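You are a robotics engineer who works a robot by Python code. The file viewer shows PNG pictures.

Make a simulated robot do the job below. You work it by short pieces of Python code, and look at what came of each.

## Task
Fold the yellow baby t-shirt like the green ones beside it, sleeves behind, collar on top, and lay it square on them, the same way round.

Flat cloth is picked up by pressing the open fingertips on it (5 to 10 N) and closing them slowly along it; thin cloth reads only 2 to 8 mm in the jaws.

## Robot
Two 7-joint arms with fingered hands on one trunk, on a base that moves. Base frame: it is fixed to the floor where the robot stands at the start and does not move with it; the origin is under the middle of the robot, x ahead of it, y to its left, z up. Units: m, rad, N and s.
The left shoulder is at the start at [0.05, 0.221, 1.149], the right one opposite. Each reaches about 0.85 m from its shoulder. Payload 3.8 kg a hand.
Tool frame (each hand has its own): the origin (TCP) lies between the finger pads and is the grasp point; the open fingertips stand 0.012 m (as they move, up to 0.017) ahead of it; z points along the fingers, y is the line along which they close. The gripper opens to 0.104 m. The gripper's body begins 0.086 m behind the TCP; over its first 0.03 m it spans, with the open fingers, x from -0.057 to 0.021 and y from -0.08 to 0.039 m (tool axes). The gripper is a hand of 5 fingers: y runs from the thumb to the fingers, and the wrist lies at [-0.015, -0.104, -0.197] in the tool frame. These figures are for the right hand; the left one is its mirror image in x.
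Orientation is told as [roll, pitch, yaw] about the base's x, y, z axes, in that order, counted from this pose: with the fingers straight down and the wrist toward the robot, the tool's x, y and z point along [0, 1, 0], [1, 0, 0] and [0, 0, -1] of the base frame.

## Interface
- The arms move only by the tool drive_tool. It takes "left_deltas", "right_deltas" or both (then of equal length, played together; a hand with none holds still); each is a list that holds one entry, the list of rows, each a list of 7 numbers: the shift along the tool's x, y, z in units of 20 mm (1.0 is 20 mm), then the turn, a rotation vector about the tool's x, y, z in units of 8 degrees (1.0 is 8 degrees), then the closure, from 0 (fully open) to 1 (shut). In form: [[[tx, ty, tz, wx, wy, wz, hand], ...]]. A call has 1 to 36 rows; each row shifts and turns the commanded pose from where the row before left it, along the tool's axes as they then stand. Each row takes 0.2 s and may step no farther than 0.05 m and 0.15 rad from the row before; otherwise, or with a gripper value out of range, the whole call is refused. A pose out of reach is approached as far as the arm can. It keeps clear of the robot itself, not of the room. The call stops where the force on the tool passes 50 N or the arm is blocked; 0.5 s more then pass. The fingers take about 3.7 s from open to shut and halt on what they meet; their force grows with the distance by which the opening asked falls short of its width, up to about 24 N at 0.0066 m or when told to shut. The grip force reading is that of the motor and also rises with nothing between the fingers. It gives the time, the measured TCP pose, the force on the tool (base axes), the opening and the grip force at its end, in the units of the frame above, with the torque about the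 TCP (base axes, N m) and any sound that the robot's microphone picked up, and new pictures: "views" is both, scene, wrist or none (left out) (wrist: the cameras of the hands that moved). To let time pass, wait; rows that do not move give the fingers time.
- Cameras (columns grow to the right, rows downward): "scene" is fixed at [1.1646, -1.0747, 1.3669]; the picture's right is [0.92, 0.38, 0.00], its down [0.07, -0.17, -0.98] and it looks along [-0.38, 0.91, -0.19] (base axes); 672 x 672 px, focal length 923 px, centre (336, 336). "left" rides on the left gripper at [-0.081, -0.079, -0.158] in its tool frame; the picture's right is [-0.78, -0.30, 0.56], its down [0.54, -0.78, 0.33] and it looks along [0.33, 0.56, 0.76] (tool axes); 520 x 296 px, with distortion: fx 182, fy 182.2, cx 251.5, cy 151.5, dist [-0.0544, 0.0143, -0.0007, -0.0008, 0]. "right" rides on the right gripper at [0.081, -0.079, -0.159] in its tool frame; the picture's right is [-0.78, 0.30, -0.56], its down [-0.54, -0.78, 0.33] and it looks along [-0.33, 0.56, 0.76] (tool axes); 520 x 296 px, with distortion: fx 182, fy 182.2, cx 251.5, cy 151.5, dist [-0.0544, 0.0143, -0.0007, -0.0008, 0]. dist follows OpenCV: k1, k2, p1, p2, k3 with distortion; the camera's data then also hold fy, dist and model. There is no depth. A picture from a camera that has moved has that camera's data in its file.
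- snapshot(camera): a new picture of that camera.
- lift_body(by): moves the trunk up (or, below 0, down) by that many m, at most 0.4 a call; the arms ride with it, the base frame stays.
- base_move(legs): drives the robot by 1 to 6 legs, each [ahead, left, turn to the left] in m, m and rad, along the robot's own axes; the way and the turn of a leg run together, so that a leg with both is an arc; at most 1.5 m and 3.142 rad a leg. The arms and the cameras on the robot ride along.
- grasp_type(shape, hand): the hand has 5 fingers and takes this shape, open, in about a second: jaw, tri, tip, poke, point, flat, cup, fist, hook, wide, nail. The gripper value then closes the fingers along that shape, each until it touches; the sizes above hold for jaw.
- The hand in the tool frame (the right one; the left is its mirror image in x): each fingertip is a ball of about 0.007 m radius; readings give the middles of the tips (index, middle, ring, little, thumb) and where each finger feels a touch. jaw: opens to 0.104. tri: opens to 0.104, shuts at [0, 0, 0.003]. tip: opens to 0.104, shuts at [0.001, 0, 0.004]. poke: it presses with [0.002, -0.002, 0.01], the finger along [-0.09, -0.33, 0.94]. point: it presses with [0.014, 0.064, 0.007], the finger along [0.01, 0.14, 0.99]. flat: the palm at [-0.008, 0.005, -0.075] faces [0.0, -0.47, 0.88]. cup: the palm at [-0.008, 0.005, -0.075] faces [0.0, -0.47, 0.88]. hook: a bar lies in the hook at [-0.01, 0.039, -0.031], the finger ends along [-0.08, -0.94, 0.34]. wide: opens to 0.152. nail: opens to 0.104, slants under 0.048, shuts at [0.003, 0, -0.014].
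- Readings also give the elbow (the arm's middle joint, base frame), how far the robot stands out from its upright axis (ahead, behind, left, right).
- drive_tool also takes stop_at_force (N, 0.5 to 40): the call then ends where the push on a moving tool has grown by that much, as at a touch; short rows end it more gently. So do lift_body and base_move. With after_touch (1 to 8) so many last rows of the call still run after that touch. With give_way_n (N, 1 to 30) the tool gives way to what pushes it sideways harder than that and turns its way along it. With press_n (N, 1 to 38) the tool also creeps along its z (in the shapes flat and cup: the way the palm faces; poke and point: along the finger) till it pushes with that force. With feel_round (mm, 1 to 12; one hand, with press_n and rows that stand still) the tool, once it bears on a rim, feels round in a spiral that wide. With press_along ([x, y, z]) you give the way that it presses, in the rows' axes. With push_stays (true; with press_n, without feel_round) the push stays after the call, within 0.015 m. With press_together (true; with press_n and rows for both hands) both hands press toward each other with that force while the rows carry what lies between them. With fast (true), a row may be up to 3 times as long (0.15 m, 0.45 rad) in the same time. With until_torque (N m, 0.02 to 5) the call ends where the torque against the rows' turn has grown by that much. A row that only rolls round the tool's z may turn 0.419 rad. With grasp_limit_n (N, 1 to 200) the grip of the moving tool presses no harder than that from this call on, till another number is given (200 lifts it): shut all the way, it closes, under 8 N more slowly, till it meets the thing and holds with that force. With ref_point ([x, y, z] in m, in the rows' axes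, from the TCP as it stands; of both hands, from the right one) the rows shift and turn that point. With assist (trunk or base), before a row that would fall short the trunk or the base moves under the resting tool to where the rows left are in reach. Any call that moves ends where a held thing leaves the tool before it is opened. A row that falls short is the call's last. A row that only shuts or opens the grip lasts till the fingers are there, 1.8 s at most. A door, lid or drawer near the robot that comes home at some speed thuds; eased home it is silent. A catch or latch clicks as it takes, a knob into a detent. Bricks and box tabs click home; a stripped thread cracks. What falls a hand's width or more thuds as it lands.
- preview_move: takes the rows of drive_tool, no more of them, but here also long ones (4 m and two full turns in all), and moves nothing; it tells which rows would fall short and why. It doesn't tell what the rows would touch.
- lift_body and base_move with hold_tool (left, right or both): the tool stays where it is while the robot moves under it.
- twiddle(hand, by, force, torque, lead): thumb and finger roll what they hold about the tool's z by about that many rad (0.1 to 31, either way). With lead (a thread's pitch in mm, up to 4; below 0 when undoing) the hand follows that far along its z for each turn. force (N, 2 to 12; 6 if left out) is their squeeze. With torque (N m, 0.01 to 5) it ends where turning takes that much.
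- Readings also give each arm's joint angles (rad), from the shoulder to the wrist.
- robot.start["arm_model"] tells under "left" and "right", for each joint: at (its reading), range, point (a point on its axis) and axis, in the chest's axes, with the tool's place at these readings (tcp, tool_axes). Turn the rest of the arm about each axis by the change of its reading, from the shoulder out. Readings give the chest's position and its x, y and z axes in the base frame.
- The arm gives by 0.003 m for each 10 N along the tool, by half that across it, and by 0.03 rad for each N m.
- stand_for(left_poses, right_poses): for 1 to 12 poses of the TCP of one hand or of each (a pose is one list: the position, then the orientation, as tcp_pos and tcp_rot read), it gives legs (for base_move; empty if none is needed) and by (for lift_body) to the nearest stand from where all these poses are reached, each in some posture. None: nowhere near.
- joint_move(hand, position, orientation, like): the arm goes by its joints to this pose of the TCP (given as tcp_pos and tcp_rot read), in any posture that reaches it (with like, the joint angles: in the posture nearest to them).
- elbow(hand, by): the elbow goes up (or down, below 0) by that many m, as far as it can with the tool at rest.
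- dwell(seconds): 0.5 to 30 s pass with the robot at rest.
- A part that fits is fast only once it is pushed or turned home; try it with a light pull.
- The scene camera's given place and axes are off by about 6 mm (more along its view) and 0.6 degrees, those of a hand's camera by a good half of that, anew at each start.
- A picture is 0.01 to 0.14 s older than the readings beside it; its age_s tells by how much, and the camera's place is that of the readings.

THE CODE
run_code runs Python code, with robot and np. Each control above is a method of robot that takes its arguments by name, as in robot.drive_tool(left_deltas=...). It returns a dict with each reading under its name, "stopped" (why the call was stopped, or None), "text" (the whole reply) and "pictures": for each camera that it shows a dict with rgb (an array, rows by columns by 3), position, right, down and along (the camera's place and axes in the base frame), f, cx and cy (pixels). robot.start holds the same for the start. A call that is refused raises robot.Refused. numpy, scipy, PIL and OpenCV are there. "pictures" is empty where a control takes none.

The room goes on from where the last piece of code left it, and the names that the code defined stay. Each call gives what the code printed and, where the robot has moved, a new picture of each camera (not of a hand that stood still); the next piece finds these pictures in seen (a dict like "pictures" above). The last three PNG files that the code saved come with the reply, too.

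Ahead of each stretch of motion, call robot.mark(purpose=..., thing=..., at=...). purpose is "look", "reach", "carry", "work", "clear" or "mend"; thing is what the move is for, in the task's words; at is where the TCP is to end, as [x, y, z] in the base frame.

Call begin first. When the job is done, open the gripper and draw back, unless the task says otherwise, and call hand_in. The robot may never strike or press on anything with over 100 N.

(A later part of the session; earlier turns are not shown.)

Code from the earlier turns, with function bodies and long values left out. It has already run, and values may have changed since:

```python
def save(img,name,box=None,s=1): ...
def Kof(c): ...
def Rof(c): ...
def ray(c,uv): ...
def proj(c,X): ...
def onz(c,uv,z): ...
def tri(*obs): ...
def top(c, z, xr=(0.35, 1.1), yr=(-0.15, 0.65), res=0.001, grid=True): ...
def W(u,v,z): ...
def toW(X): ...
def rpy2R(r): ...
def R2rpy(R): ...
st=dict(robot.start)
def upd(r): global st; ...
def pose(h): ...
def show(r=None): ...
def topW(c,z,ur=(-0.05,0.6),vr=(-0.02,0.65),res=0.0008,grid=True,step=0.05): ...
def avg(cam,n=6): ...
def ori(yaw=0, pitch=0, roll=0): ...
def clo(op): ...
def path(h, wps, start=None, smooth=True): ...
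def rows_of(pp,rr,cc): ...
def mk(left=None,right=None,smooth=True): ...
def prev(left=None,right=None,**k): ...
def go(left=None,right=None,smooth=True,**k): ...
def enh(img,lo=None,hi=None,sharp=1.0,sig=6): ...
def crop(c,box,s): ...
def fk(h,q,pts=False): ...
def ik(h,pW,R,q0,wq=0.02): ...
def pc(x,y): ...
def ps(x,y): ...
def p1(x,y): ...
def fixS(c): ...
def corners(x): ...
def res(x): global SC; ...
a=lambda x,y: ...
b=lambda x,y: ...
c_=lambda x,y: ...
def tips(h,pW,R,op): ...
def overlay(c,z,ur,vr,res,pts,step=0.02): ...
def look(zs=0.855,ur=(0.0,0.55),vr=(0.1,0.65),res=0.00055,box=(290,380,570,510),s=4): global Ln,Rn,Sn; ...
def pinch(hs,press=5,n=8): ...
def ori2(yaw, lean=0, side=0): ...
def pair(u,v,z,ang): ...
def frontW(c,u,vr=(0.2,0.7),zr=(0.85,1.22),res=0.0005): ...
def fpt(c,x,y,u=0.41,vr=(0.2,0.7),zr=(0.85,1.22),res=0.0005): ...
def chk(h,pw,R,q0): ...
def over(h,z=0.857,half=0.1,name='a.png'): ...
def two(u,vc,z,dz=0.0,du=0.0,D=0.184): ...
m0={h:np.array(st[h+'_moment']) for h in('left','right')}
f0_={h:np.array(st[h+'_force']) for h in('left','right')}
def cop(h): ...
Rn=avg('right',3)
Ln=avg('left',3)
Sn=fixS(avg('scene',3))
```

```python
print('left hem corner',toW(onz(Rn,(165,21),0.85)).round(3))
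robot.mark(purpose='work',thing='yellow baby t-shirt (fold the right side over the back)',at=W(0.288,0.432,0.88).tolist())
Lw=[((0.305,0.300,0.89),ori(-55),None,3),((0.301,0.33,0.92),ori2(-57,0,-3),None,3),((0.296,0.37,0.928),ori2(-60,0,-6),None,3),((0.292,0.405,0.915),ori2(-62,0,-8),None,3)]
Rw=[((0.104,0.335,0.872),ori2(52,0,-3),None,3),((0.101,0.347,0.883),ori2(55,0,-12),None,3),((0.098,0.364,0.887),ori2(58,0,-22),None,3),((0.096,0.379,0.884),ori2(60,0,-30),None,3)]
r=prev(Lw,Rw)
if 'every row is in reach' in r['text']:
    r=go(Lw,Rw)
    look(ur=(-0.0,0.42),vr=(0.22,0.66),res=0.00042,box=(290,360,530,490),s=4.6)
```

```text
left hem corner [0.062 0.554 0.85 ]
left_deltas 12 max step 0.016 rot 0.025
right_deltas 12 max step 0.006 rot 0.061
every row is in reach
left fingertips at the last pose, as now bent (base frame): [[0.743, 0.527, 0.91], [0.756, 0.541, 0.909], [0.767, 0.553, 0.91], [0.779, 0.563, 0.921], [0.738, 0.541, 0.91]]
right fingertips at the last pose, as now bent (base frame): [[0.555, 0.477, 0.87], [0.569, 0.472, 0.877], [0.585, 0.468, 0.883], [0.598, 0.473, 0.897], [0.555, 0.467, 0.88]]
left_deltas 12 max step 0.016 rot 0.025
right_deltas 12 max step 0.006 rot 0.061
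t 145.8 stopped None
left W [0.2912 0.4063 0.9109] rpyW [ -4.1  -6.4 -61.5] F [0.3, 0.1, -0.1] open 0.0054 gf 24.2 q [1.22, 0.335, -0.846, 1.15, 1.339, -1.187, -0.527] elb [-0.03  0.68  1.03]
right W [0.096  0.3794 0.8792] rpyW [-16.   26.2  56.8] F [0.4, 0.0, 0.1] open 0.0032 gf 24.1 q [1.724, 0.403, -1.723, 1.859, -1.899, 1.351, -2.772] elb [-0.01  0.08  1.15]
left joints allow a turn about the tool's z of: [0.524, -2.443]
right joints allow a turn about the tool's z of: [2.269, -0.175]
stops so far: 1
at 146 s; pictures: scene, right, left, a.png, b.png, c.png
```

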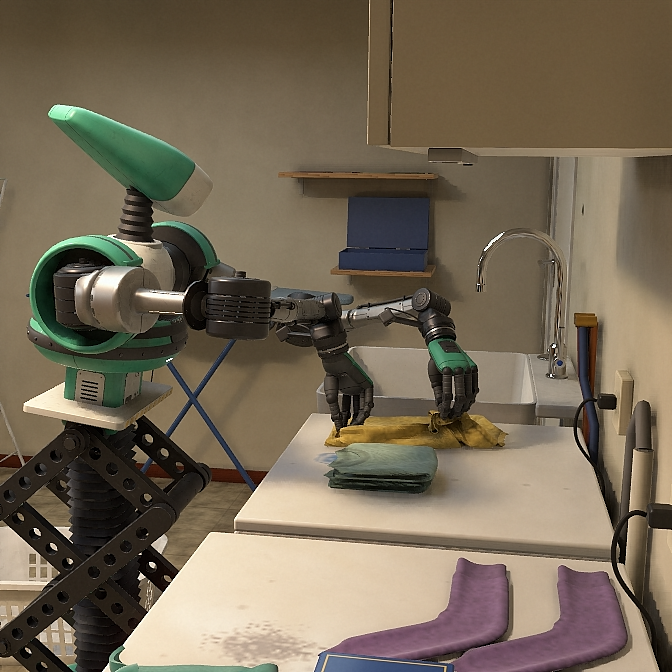

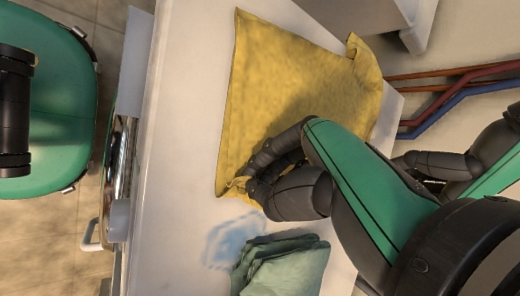

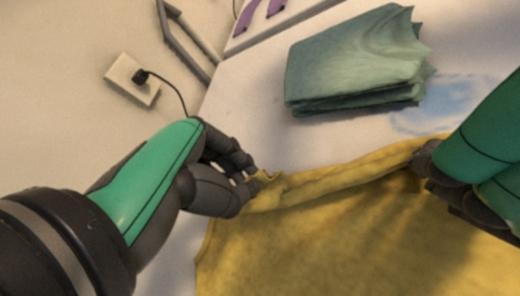

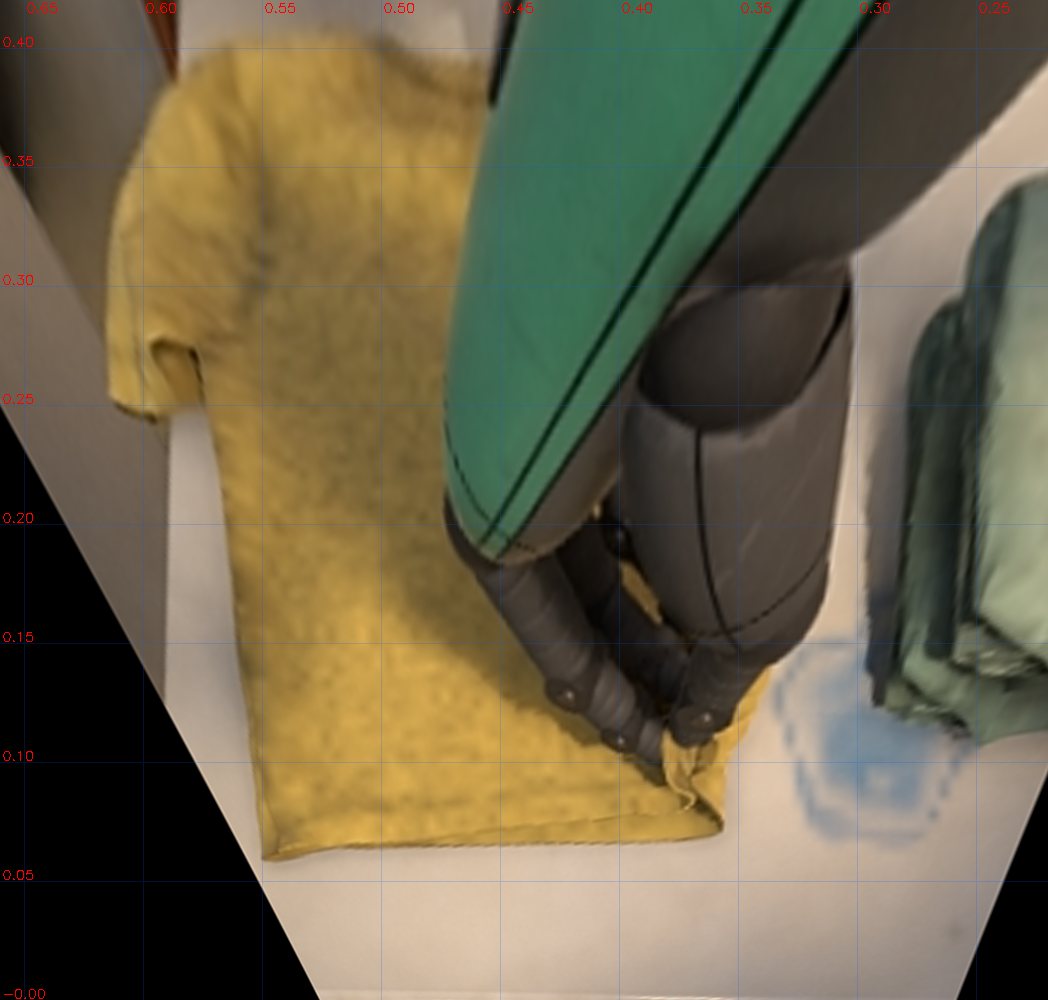

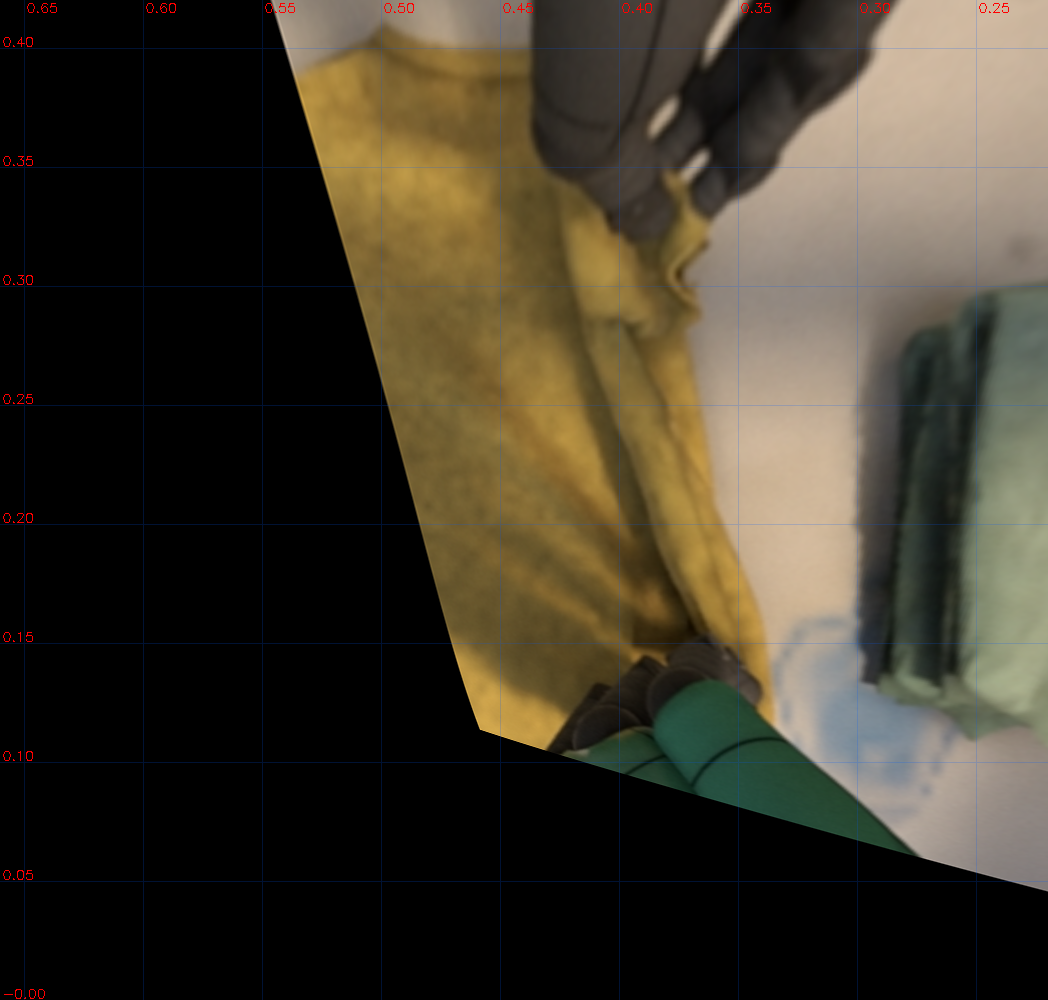

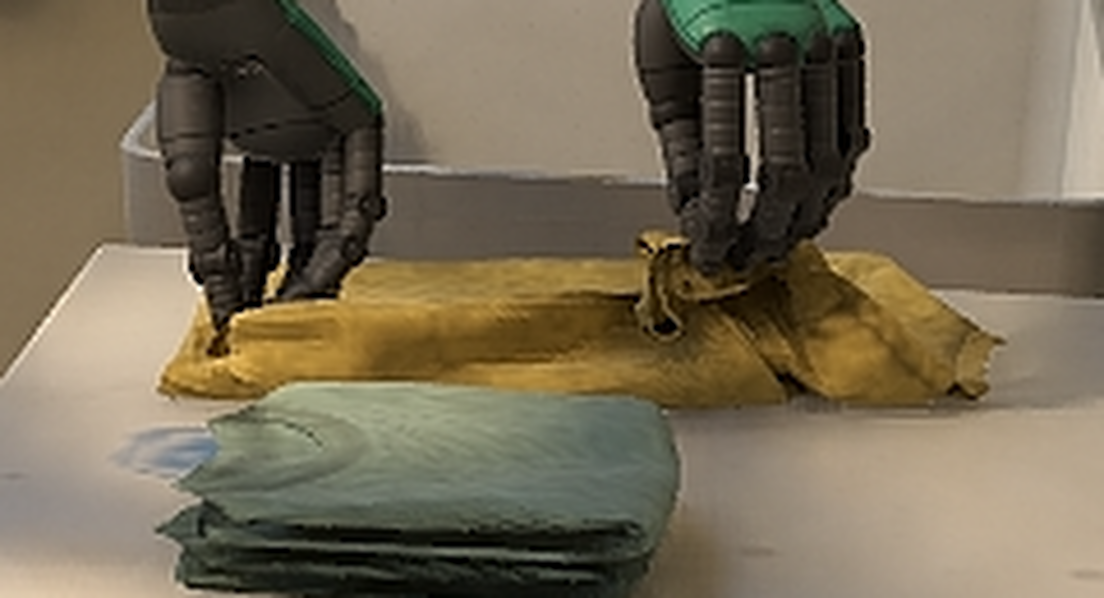

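```python
def sp(x,y,box=(290,360),s=4.6): return (box[0]+(x+.5)/s-.5,box[1]+(y+.5)/s-.5)
for n,p in {'hem':(165,395),'u.13':(290,398),'u.27':(690,404),'u.31':(790,404),'u.35':(880,404),'u.38':(940,403),'tip':(975,400),'ltip':(1003,342)}.items(): print(n,toW(onz(Sn,sp(*p),0.849)).round(3))
# check of the scene camera on the top: stain and corners against the right camera
print('stain',toW(onz(Sn,sp(1090,574),0.847)).round(3), 'FL',toW(onz(Sn,sp(100,244),0.847)).round(3),'FR',toW(onz(Sn,(234.3,517.5),0.847)).round(3))
save(crop(Sn,(420,390,520,460),10),'a.png');save(crop(Ln,(180,120,470,270),3.6),'b.png');save(crop(Rn,(190,130,310,240),8),'c.png')
```

```text
hem [0.076 0.36  0.849]
u.13 [0.126 0.365 0.849]
u.27 [0.284 0.387 0.849]
u.31 [0.324 0.395 0.849]
u.35 [0.36  0.402 0.849]
u.38 [0.384 0.408 0.849]
tip [0.397 0.414 0.849]
ltip [0.411 0.499 0.849]
stain [0.435 0.219 0.847] FL [0.007 0.585 0.847] FR [ 0.002 -0.006  0.847]
at 146 s; pictures: a.png, b.png, c.png
```

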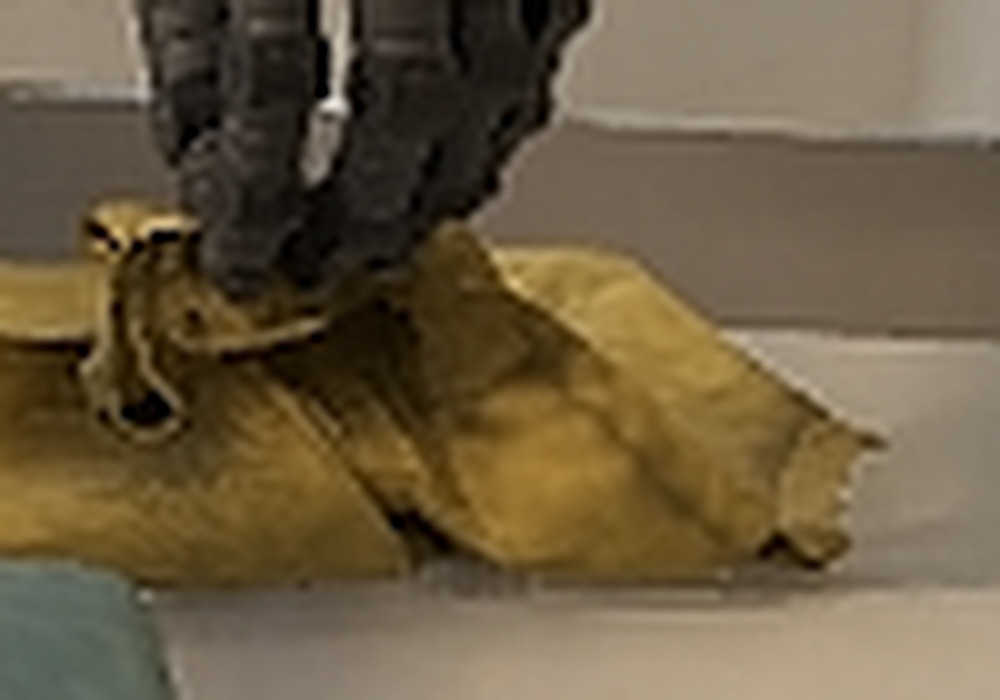

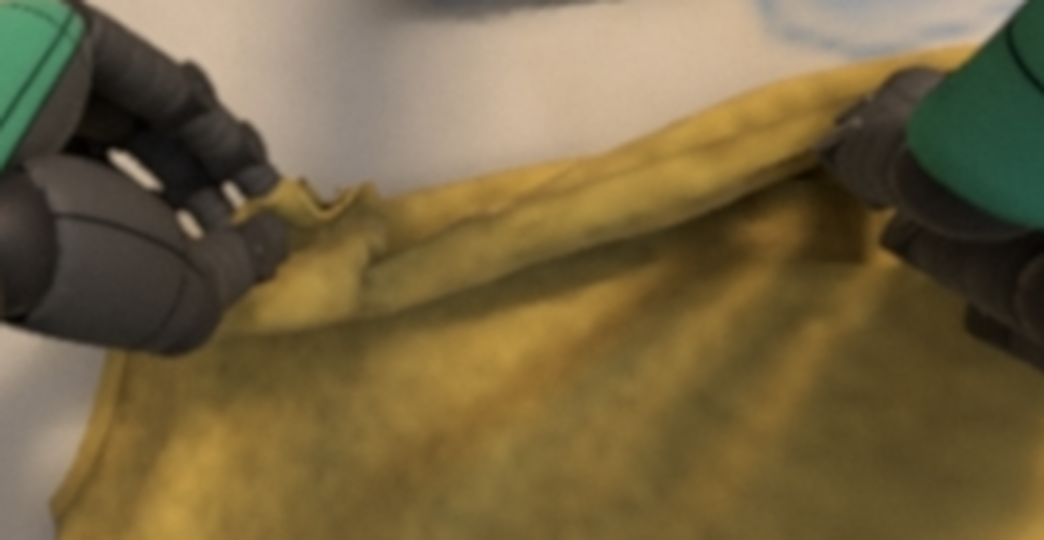

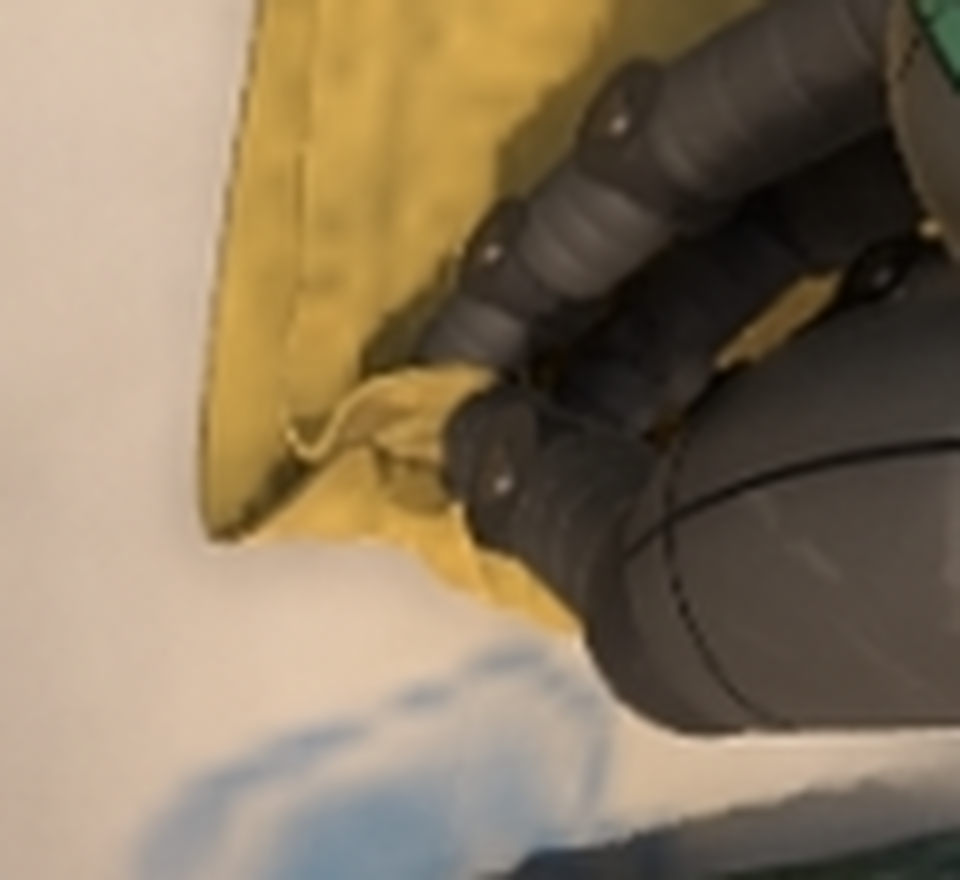

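```python
Lw=[((0.291,0.424,0.897),ori2(-64,0,-10),None,2),((0.291,0.434,0.879),ori2(-66,0,-12),None,3)]
Rw=[((0.094,0.39,0.878),ori2(62,0,-35),None,2),((0.092,0.40,0.874),ori2(63,0,-38),None,3)]
r=prev(Lw,Rw)
if 'every row is in reach' in r['text']:
    r=go(Lw,Rw)
    look(ur=(-0.0,0.42),vr=(0.22,0.66),res=0.00042,box=(290,360,530,490),s=4.6)
```

```text
left_deltas 5 max step 0.013 rot 0.03
right_deltas 5 max step 0.006 rot 0.042
every row is in reach
left fingertips at the last pose, as now bent (base frame): [[0.738, 0.554, 0.878], [0.75, 0.567, 0.878], [0.761, 0.579, 0.878], [0.773, 0.588, 0.889], [0.734, 0.568, 0.879]]
right fingertips at the last pose, as now bent (base frame): [[0.545, 0.495, 0.863], [0.562, 0.491, 0.871], [0.576, 0.487, 0.88], [0.588, 0.494, 0.892], [0.548, 0.49, 0.873]]
left_deltas 5 max step 0.013 rot 0.03
right_deltas 5 max step 0.006 rot 0.042
t 147.4 stopped None
left W [0.2914 0.4333 0.8793] rpyW [ -4.8 -11.  -65.5] F [0.4, 0.1, 0.0] open 0.0054 gf 24.2 q [1.133, 0.372, -0.775, 1.1, 1.45, -1.164, -0.761] elb [-0.04  0.69  1.01]
right W [0.0918 0.3999 0.8735] rpyW [-19.7  33.1  56.7] F [0.4, -0.5, 0.4] open 0.0022 gf 24.0 q [1.731, 0.236, -1.752, 1.73, -1.868, 1.449, -2.796] elb [0.   0.12 1.15]
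left joints allow a turn about the tool's z of: [0.524, -2.443]
right joints allow a turn about the tool's z of: [1.745, -0.175]
stops so far: 1
at 147 s; pictures: scene, right, left, a.png, b.png, c.png
```

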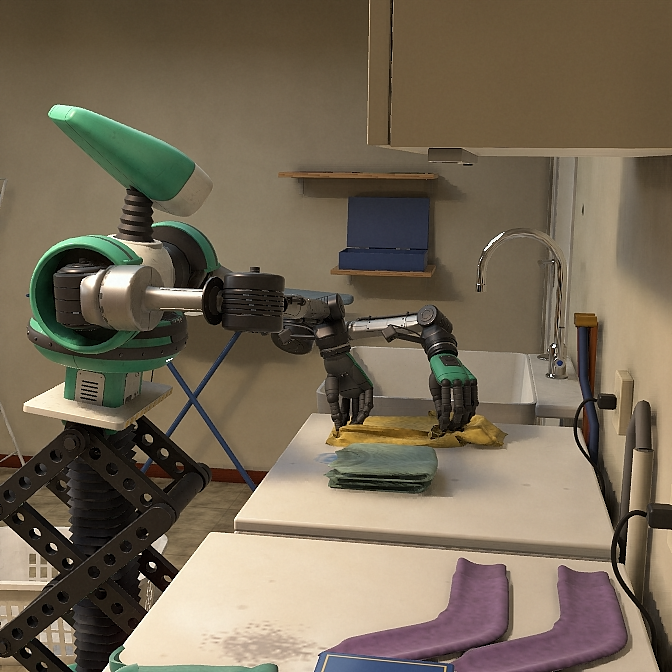

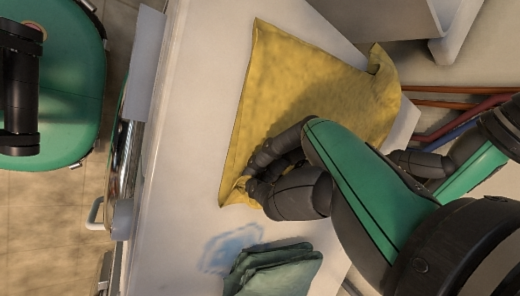

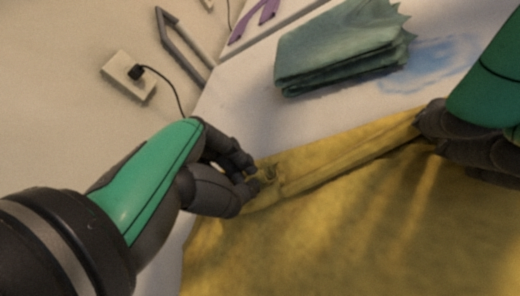

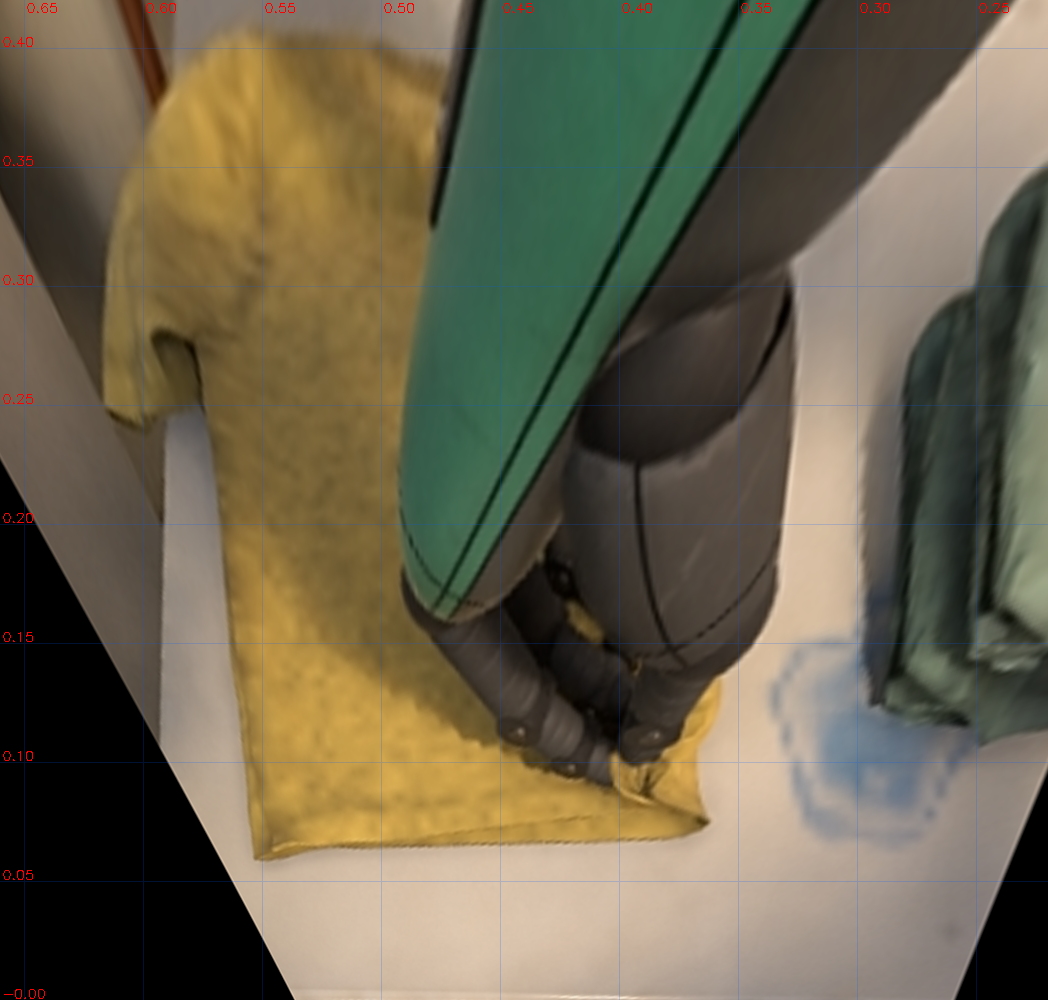

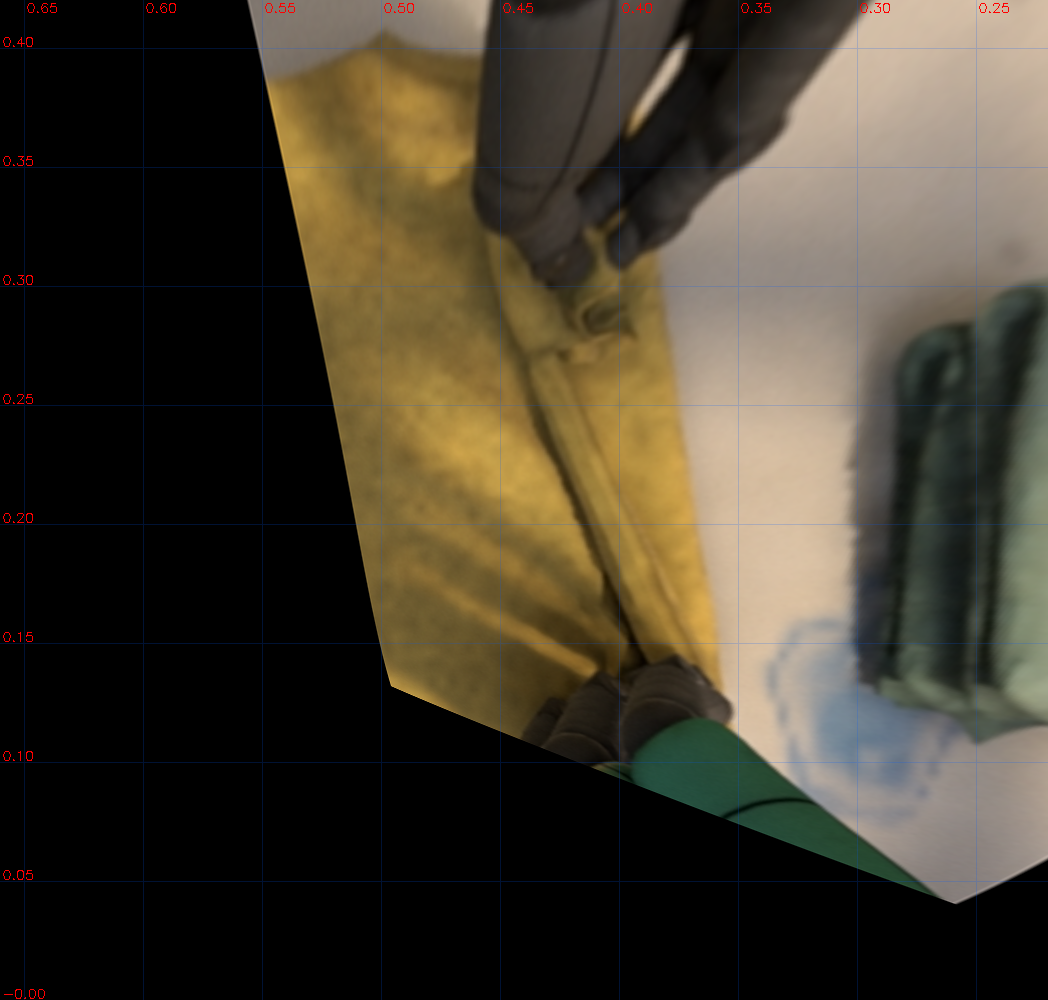

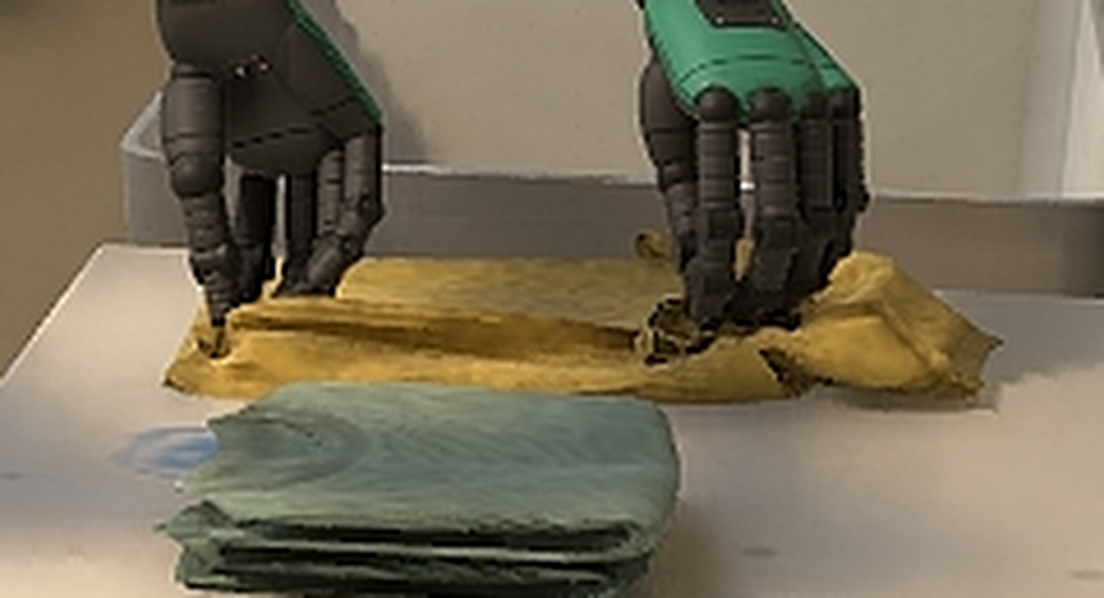

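```python
robot.mark(purpose='clear',thing='yellow baby t-shirt',at=W(0.10,0.45,0.93).tolist())
Rw=[((0.096,0.414,0.873),ori2(62,0,-24),clo(0.016),3),((0.101,0.432,0.869),ori2(60,0,-8),clo(0.03),3),((0.103,0.452,0.869),ori2(58,0,-4),clo(0.034),3),((0.10,0.455,0.93),ori2(52,0,0),None,4)]
r=prev(right=Rw)
if 'every row is in reach' in r['text']:
    r=go(right=Rw)
    look(ur=(-0.0,0.42),vr=(0.22,0.66),res=0.00042,box=(290,360,530,490),s=4.6)
```

```text
right_deltas 13 max step 0.023 rot 0.094
every row is in reach
right fingertips at the last pose, as now bent (base frame): [[0.542, 0.556, 0.927], [0.558, 0.546, 0.927], [0.571, 0.535, 0.931], [0.584, 0.531, 0.943], [0.545, 0.545, 0.931]]
right_deltas 13 max step 0.023 rot 0.094
t 150.4 stopped None
left W [0.2912 0.4333 0.8795] rpyW [ -4.8 -11.  -65.5] F [0.4, 0.2, 0.0] open 0.0054 gf 24.0 q [1.133, 0.372, -0.777, 1.1, 1.45, -1.164, -0.759] elb [-0.04  0.69  1.01]
right W [0.1002 0.4548 0.9308] rpyW [ 0.2  0.3 52.1] F [-0.2, 0.0, -0.1] open 0.033 gf 0.1 q [1.621, 0.525, -1.539, 1.969, -2.002, 1.045, -2.515] elb [-0.02  0.04  1.12]
right joints allow a turn about the tool's z of: [6.283, -0.175]
stops so far: 1
at 150 s; pictures: scene, right, a.png, b.png, c.png
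```

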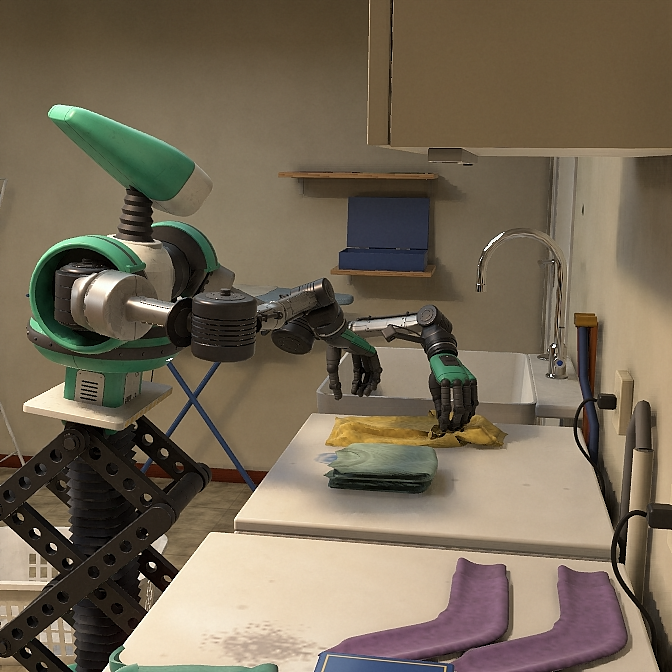

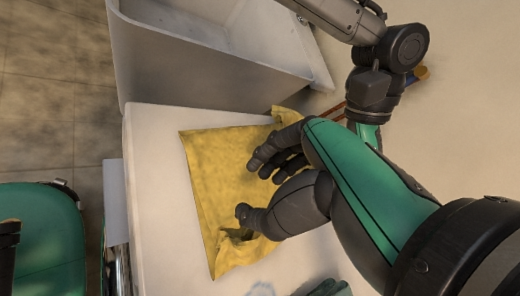

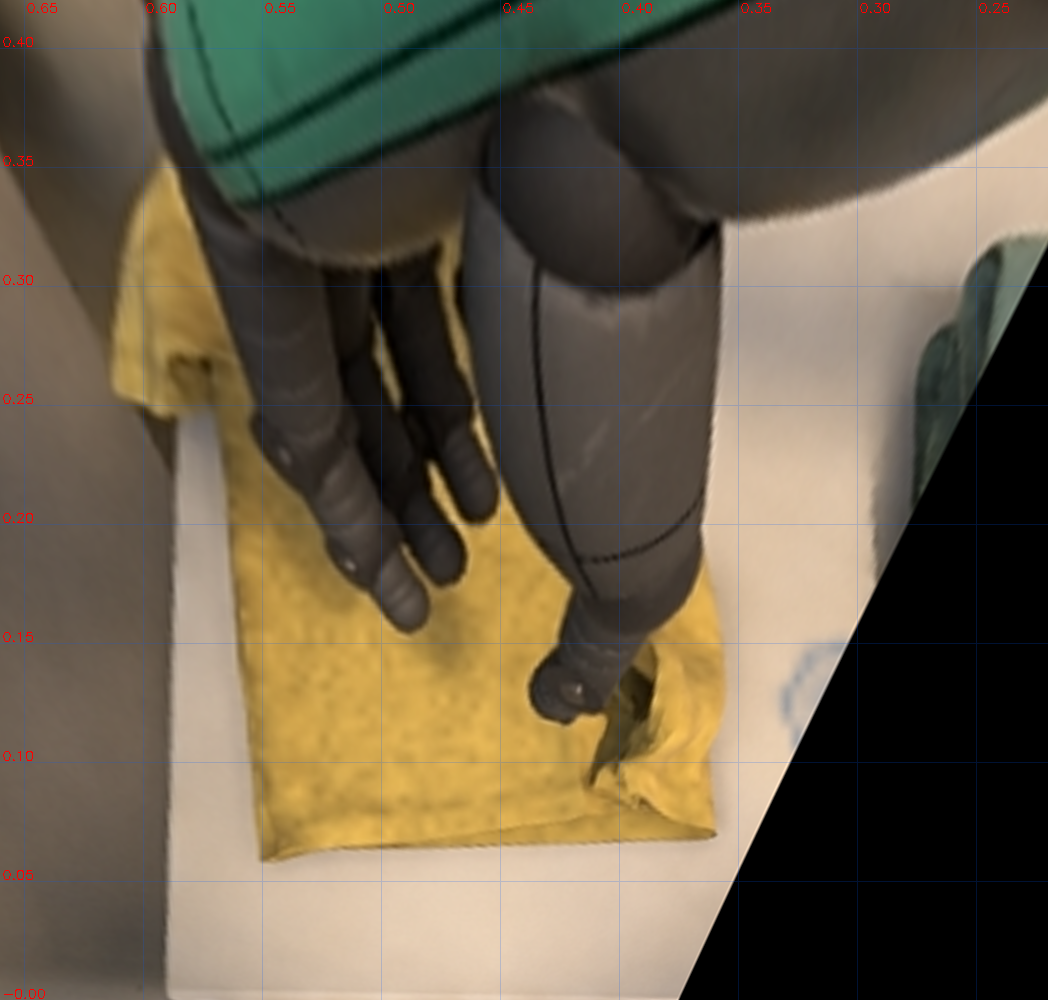

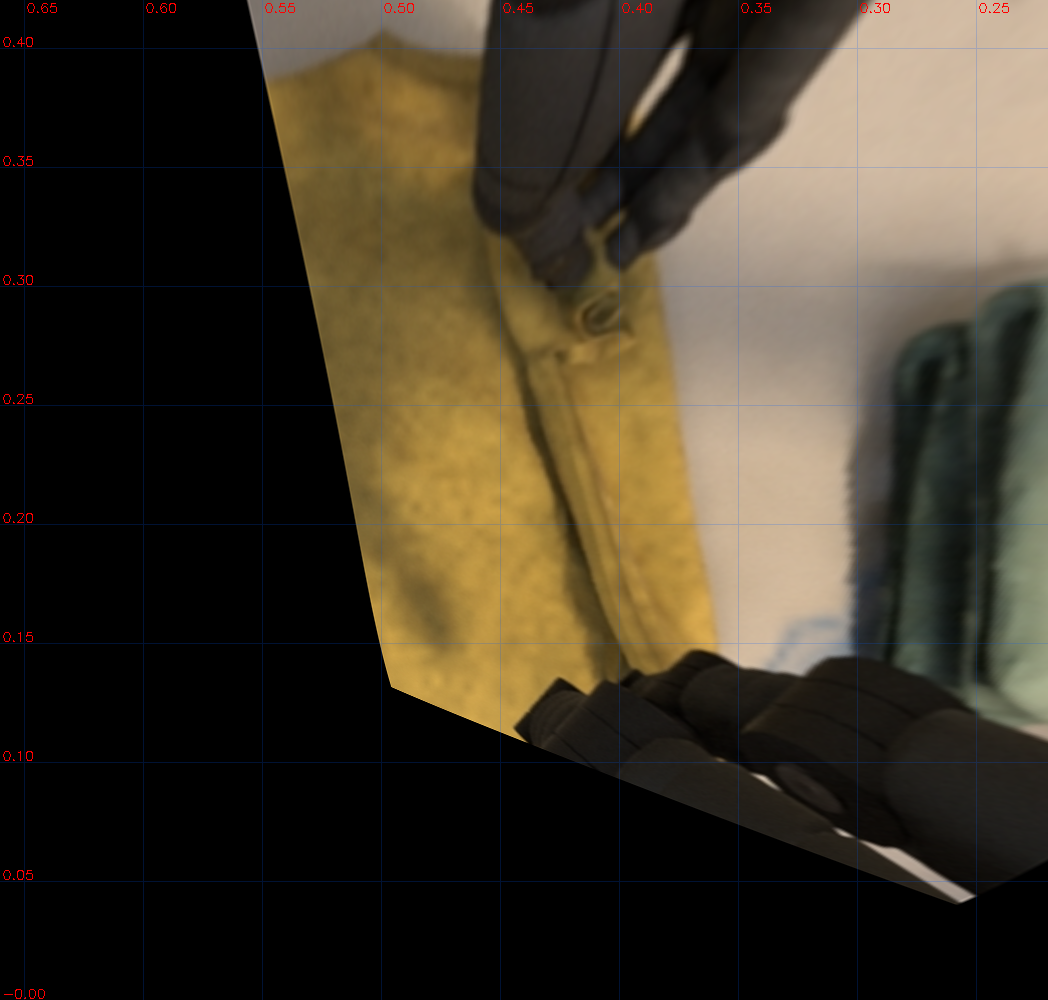

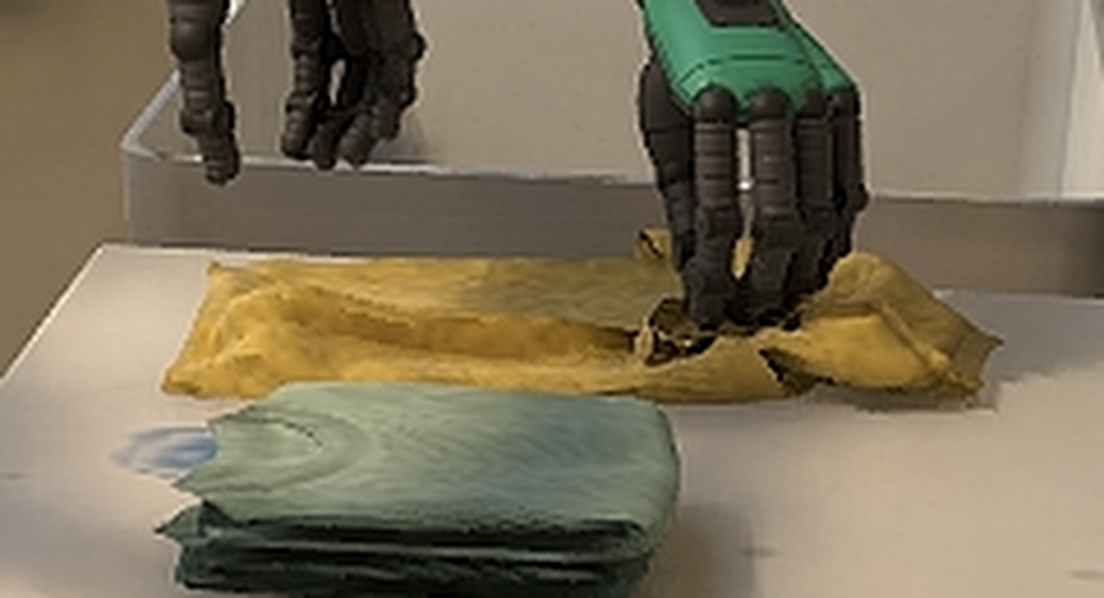

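```python
Lw=[((0.288,0.453,0.883),ori2(-72,8,-35),None,4),((0.286,0.467,0.879),ori2(-72,10,-25),clo(0.014),3),((0.284,0.488,0.875),ori2(-70,10,-8),clo(0.028),3),((0.282,0.505,0.876),ori2(-66,10,0),clo(0.032),2),((0.275,0.52,0.93),ori2(-55,5,0),None,3),((0.26,0.55,0.99),ori(-35),None,4)]
Rw=[((0.10,0.44,0.95),ori2(45,0,0),None,8),((0.14,0.36,0.99),ori(25),None,11)]
r=prev(Lw,Rw)
if 'every row is in reach' in r['text']:
    r=go(Lw,Rw)
    look(ur=(-0.0,0.44),vr=(0.22,0.66),res=0.00042,box=(290,370,530,490),s=4.6)
```

```text
left_deltas 19 max step 0.023 rot 0.107
right_deltas 19 max step 0.012 rot 0.032
every row is in reach
left fingertips at the last pose, as now bent (base frame): [[0.687, 0.664, 0.986], [0.691, 0.681, 0.988], [0.694, 0.697, 0.99], [0.701, 0.71, 1.002], [0.676, 0.674, 0.99]]
right fingertips at the last pose, as now bent (base frame): [[0.619, 0.479, 0.986], [0.629, 0.466, 0.986], [0.64, 0.453, 0.99], [0.65, 0.442, 1.002], [0.584, 0.444, 0.987]]
left_deltas 19 max step 0.023 rot 0.107
right_deltas 19 max step 0.012 rot 0.032
t 154.7 stopped None
left W [0.2596 0.5504 0.9903] rpyW [  0.   0. -35.] F [0.0, -0.2, -0.1] open 0.0319 gf 0.1 q [1.183, 0.695, -0.712, 1.609, 1.126, -1.4, 0.024] elb [-0.07  0.78  1.05]
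right W [0.1394 0.3596 0.9899] rpyW [ 0.1  0.  24.9] F [0.4, 0.0, 0.0] open 0.033 gf 0.2 q [1.716, 0.728, -1.457, 2.066, -2.03, 1.278, -2.18] elb [-0.05 -0.01  1.15]
left joints allow a turn about the tool's z of: [1.571, -2.793]
right joints allow a turn about the tool's z of: [5.76, -0.524]
stops so far: 1
at 155 s; pictures: scene, right, left, a.png, b.png, c.png
```

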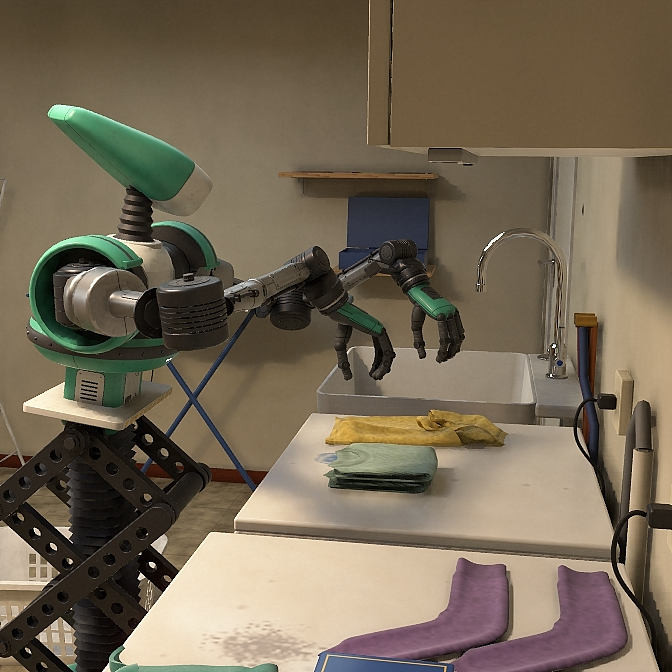

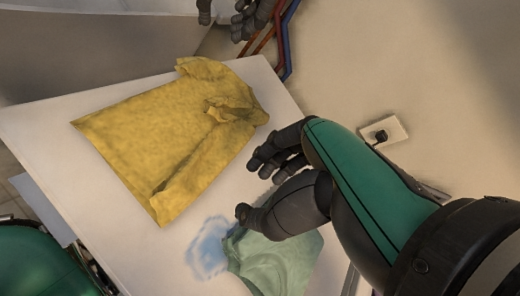

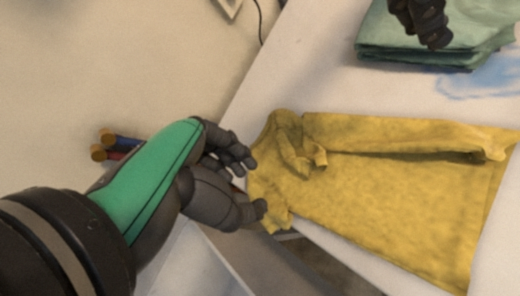

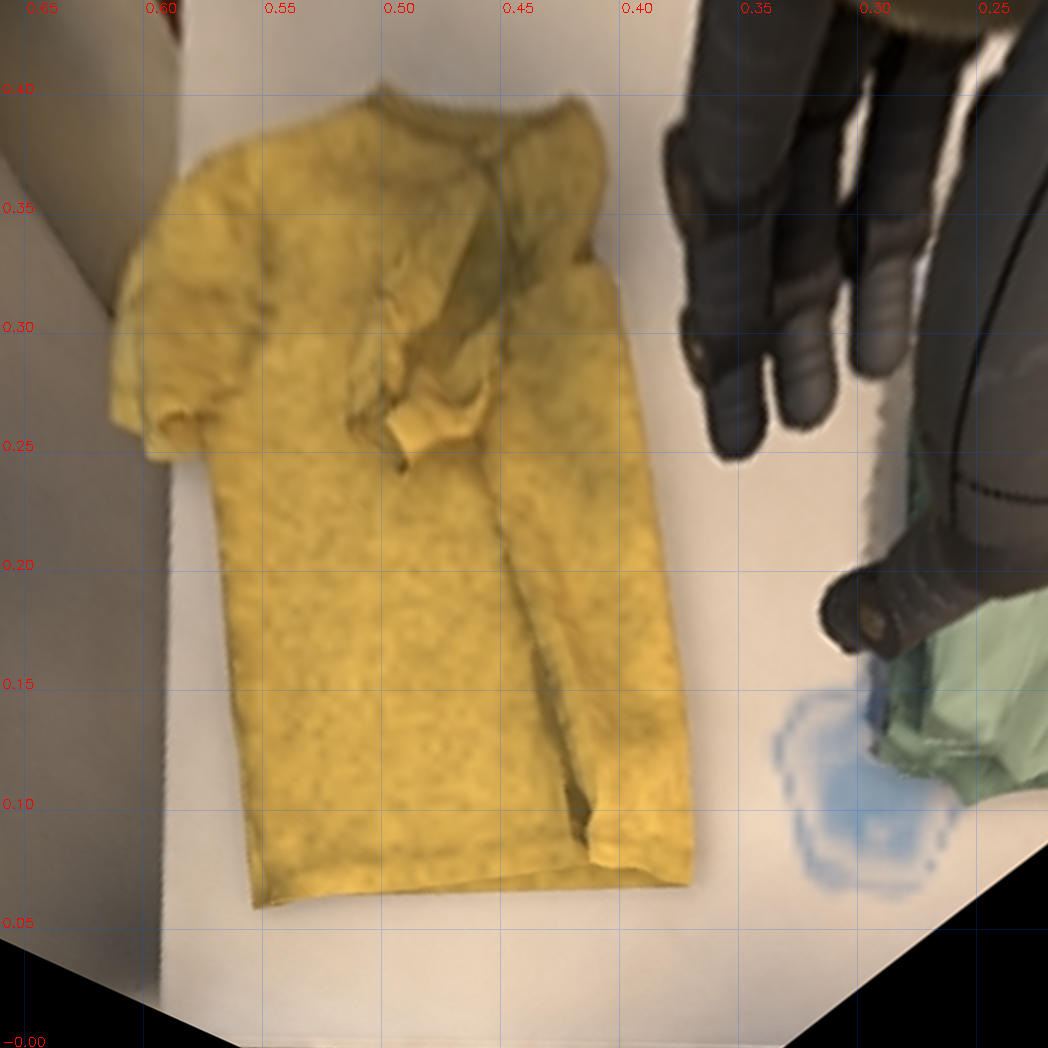

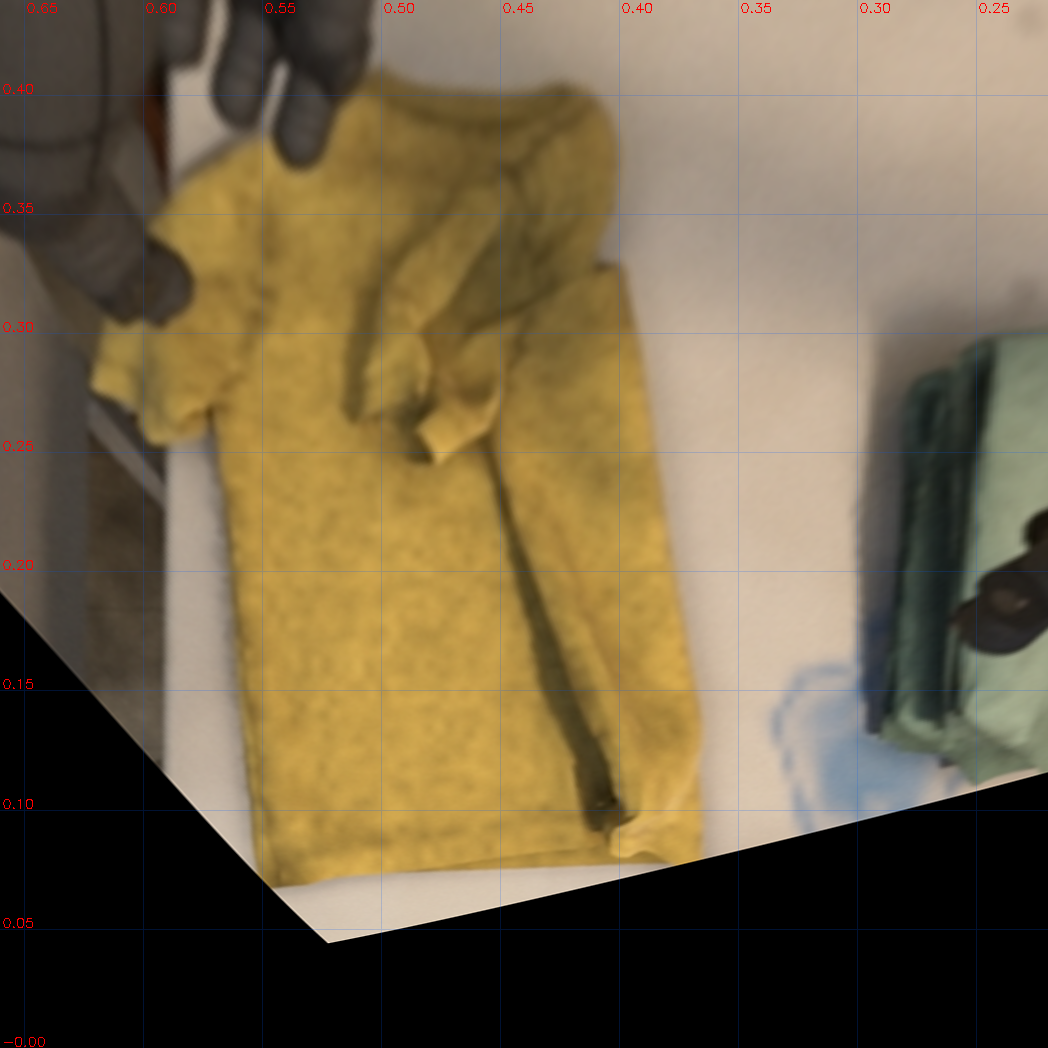

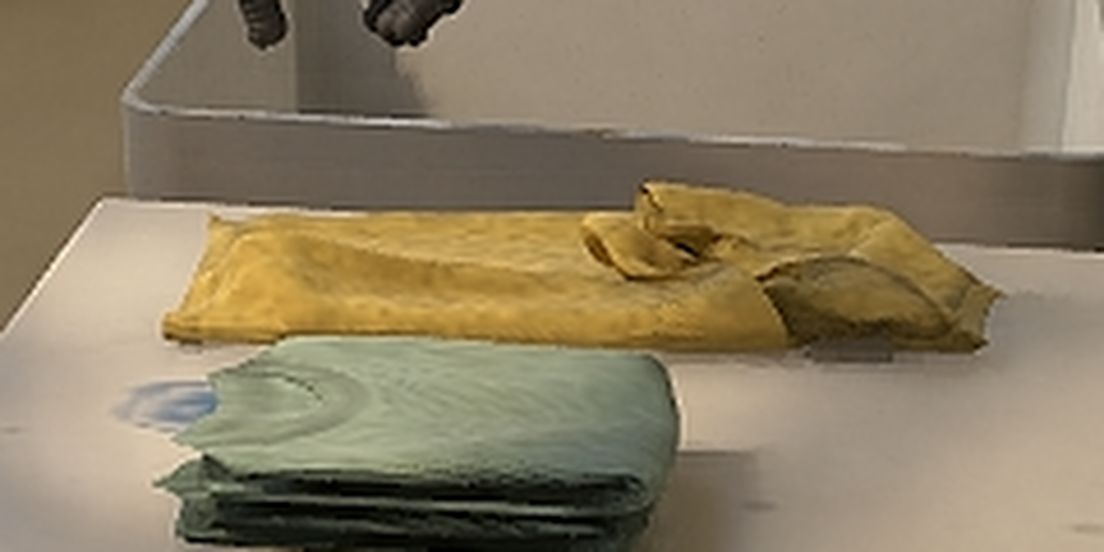

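```python
look(ur=(0,0.44),vr=(0.22,0.66),res=0.00042,box=(290,370,530,490),s=4.6)
show()
```

```text
t 154.7 stopped None
left W [0.2596 0.5504 0.9903] rpyW [  0.   0. -35.] F [0.0, -0.2, -0.1] open 0.0319 gf 0.1 q [1.183, 0.695, -0.712, 1.609, 1.126, -1.4, 0.024] elb [-0.07  0.78  1.05]
right W [0.1394 0.3596 0.9899] rpyW [ 0.1  0.  24.9] F [0.4, 0.0, 0.0] open 0.033 gf 0.2 q [1.716, 0.728, -1.457, 2.066, -2.03, 1.278, -2.18] elb [-0.05 -0.01  1.15]
at 155 s; pictures: a.png, b.png, c.png
```

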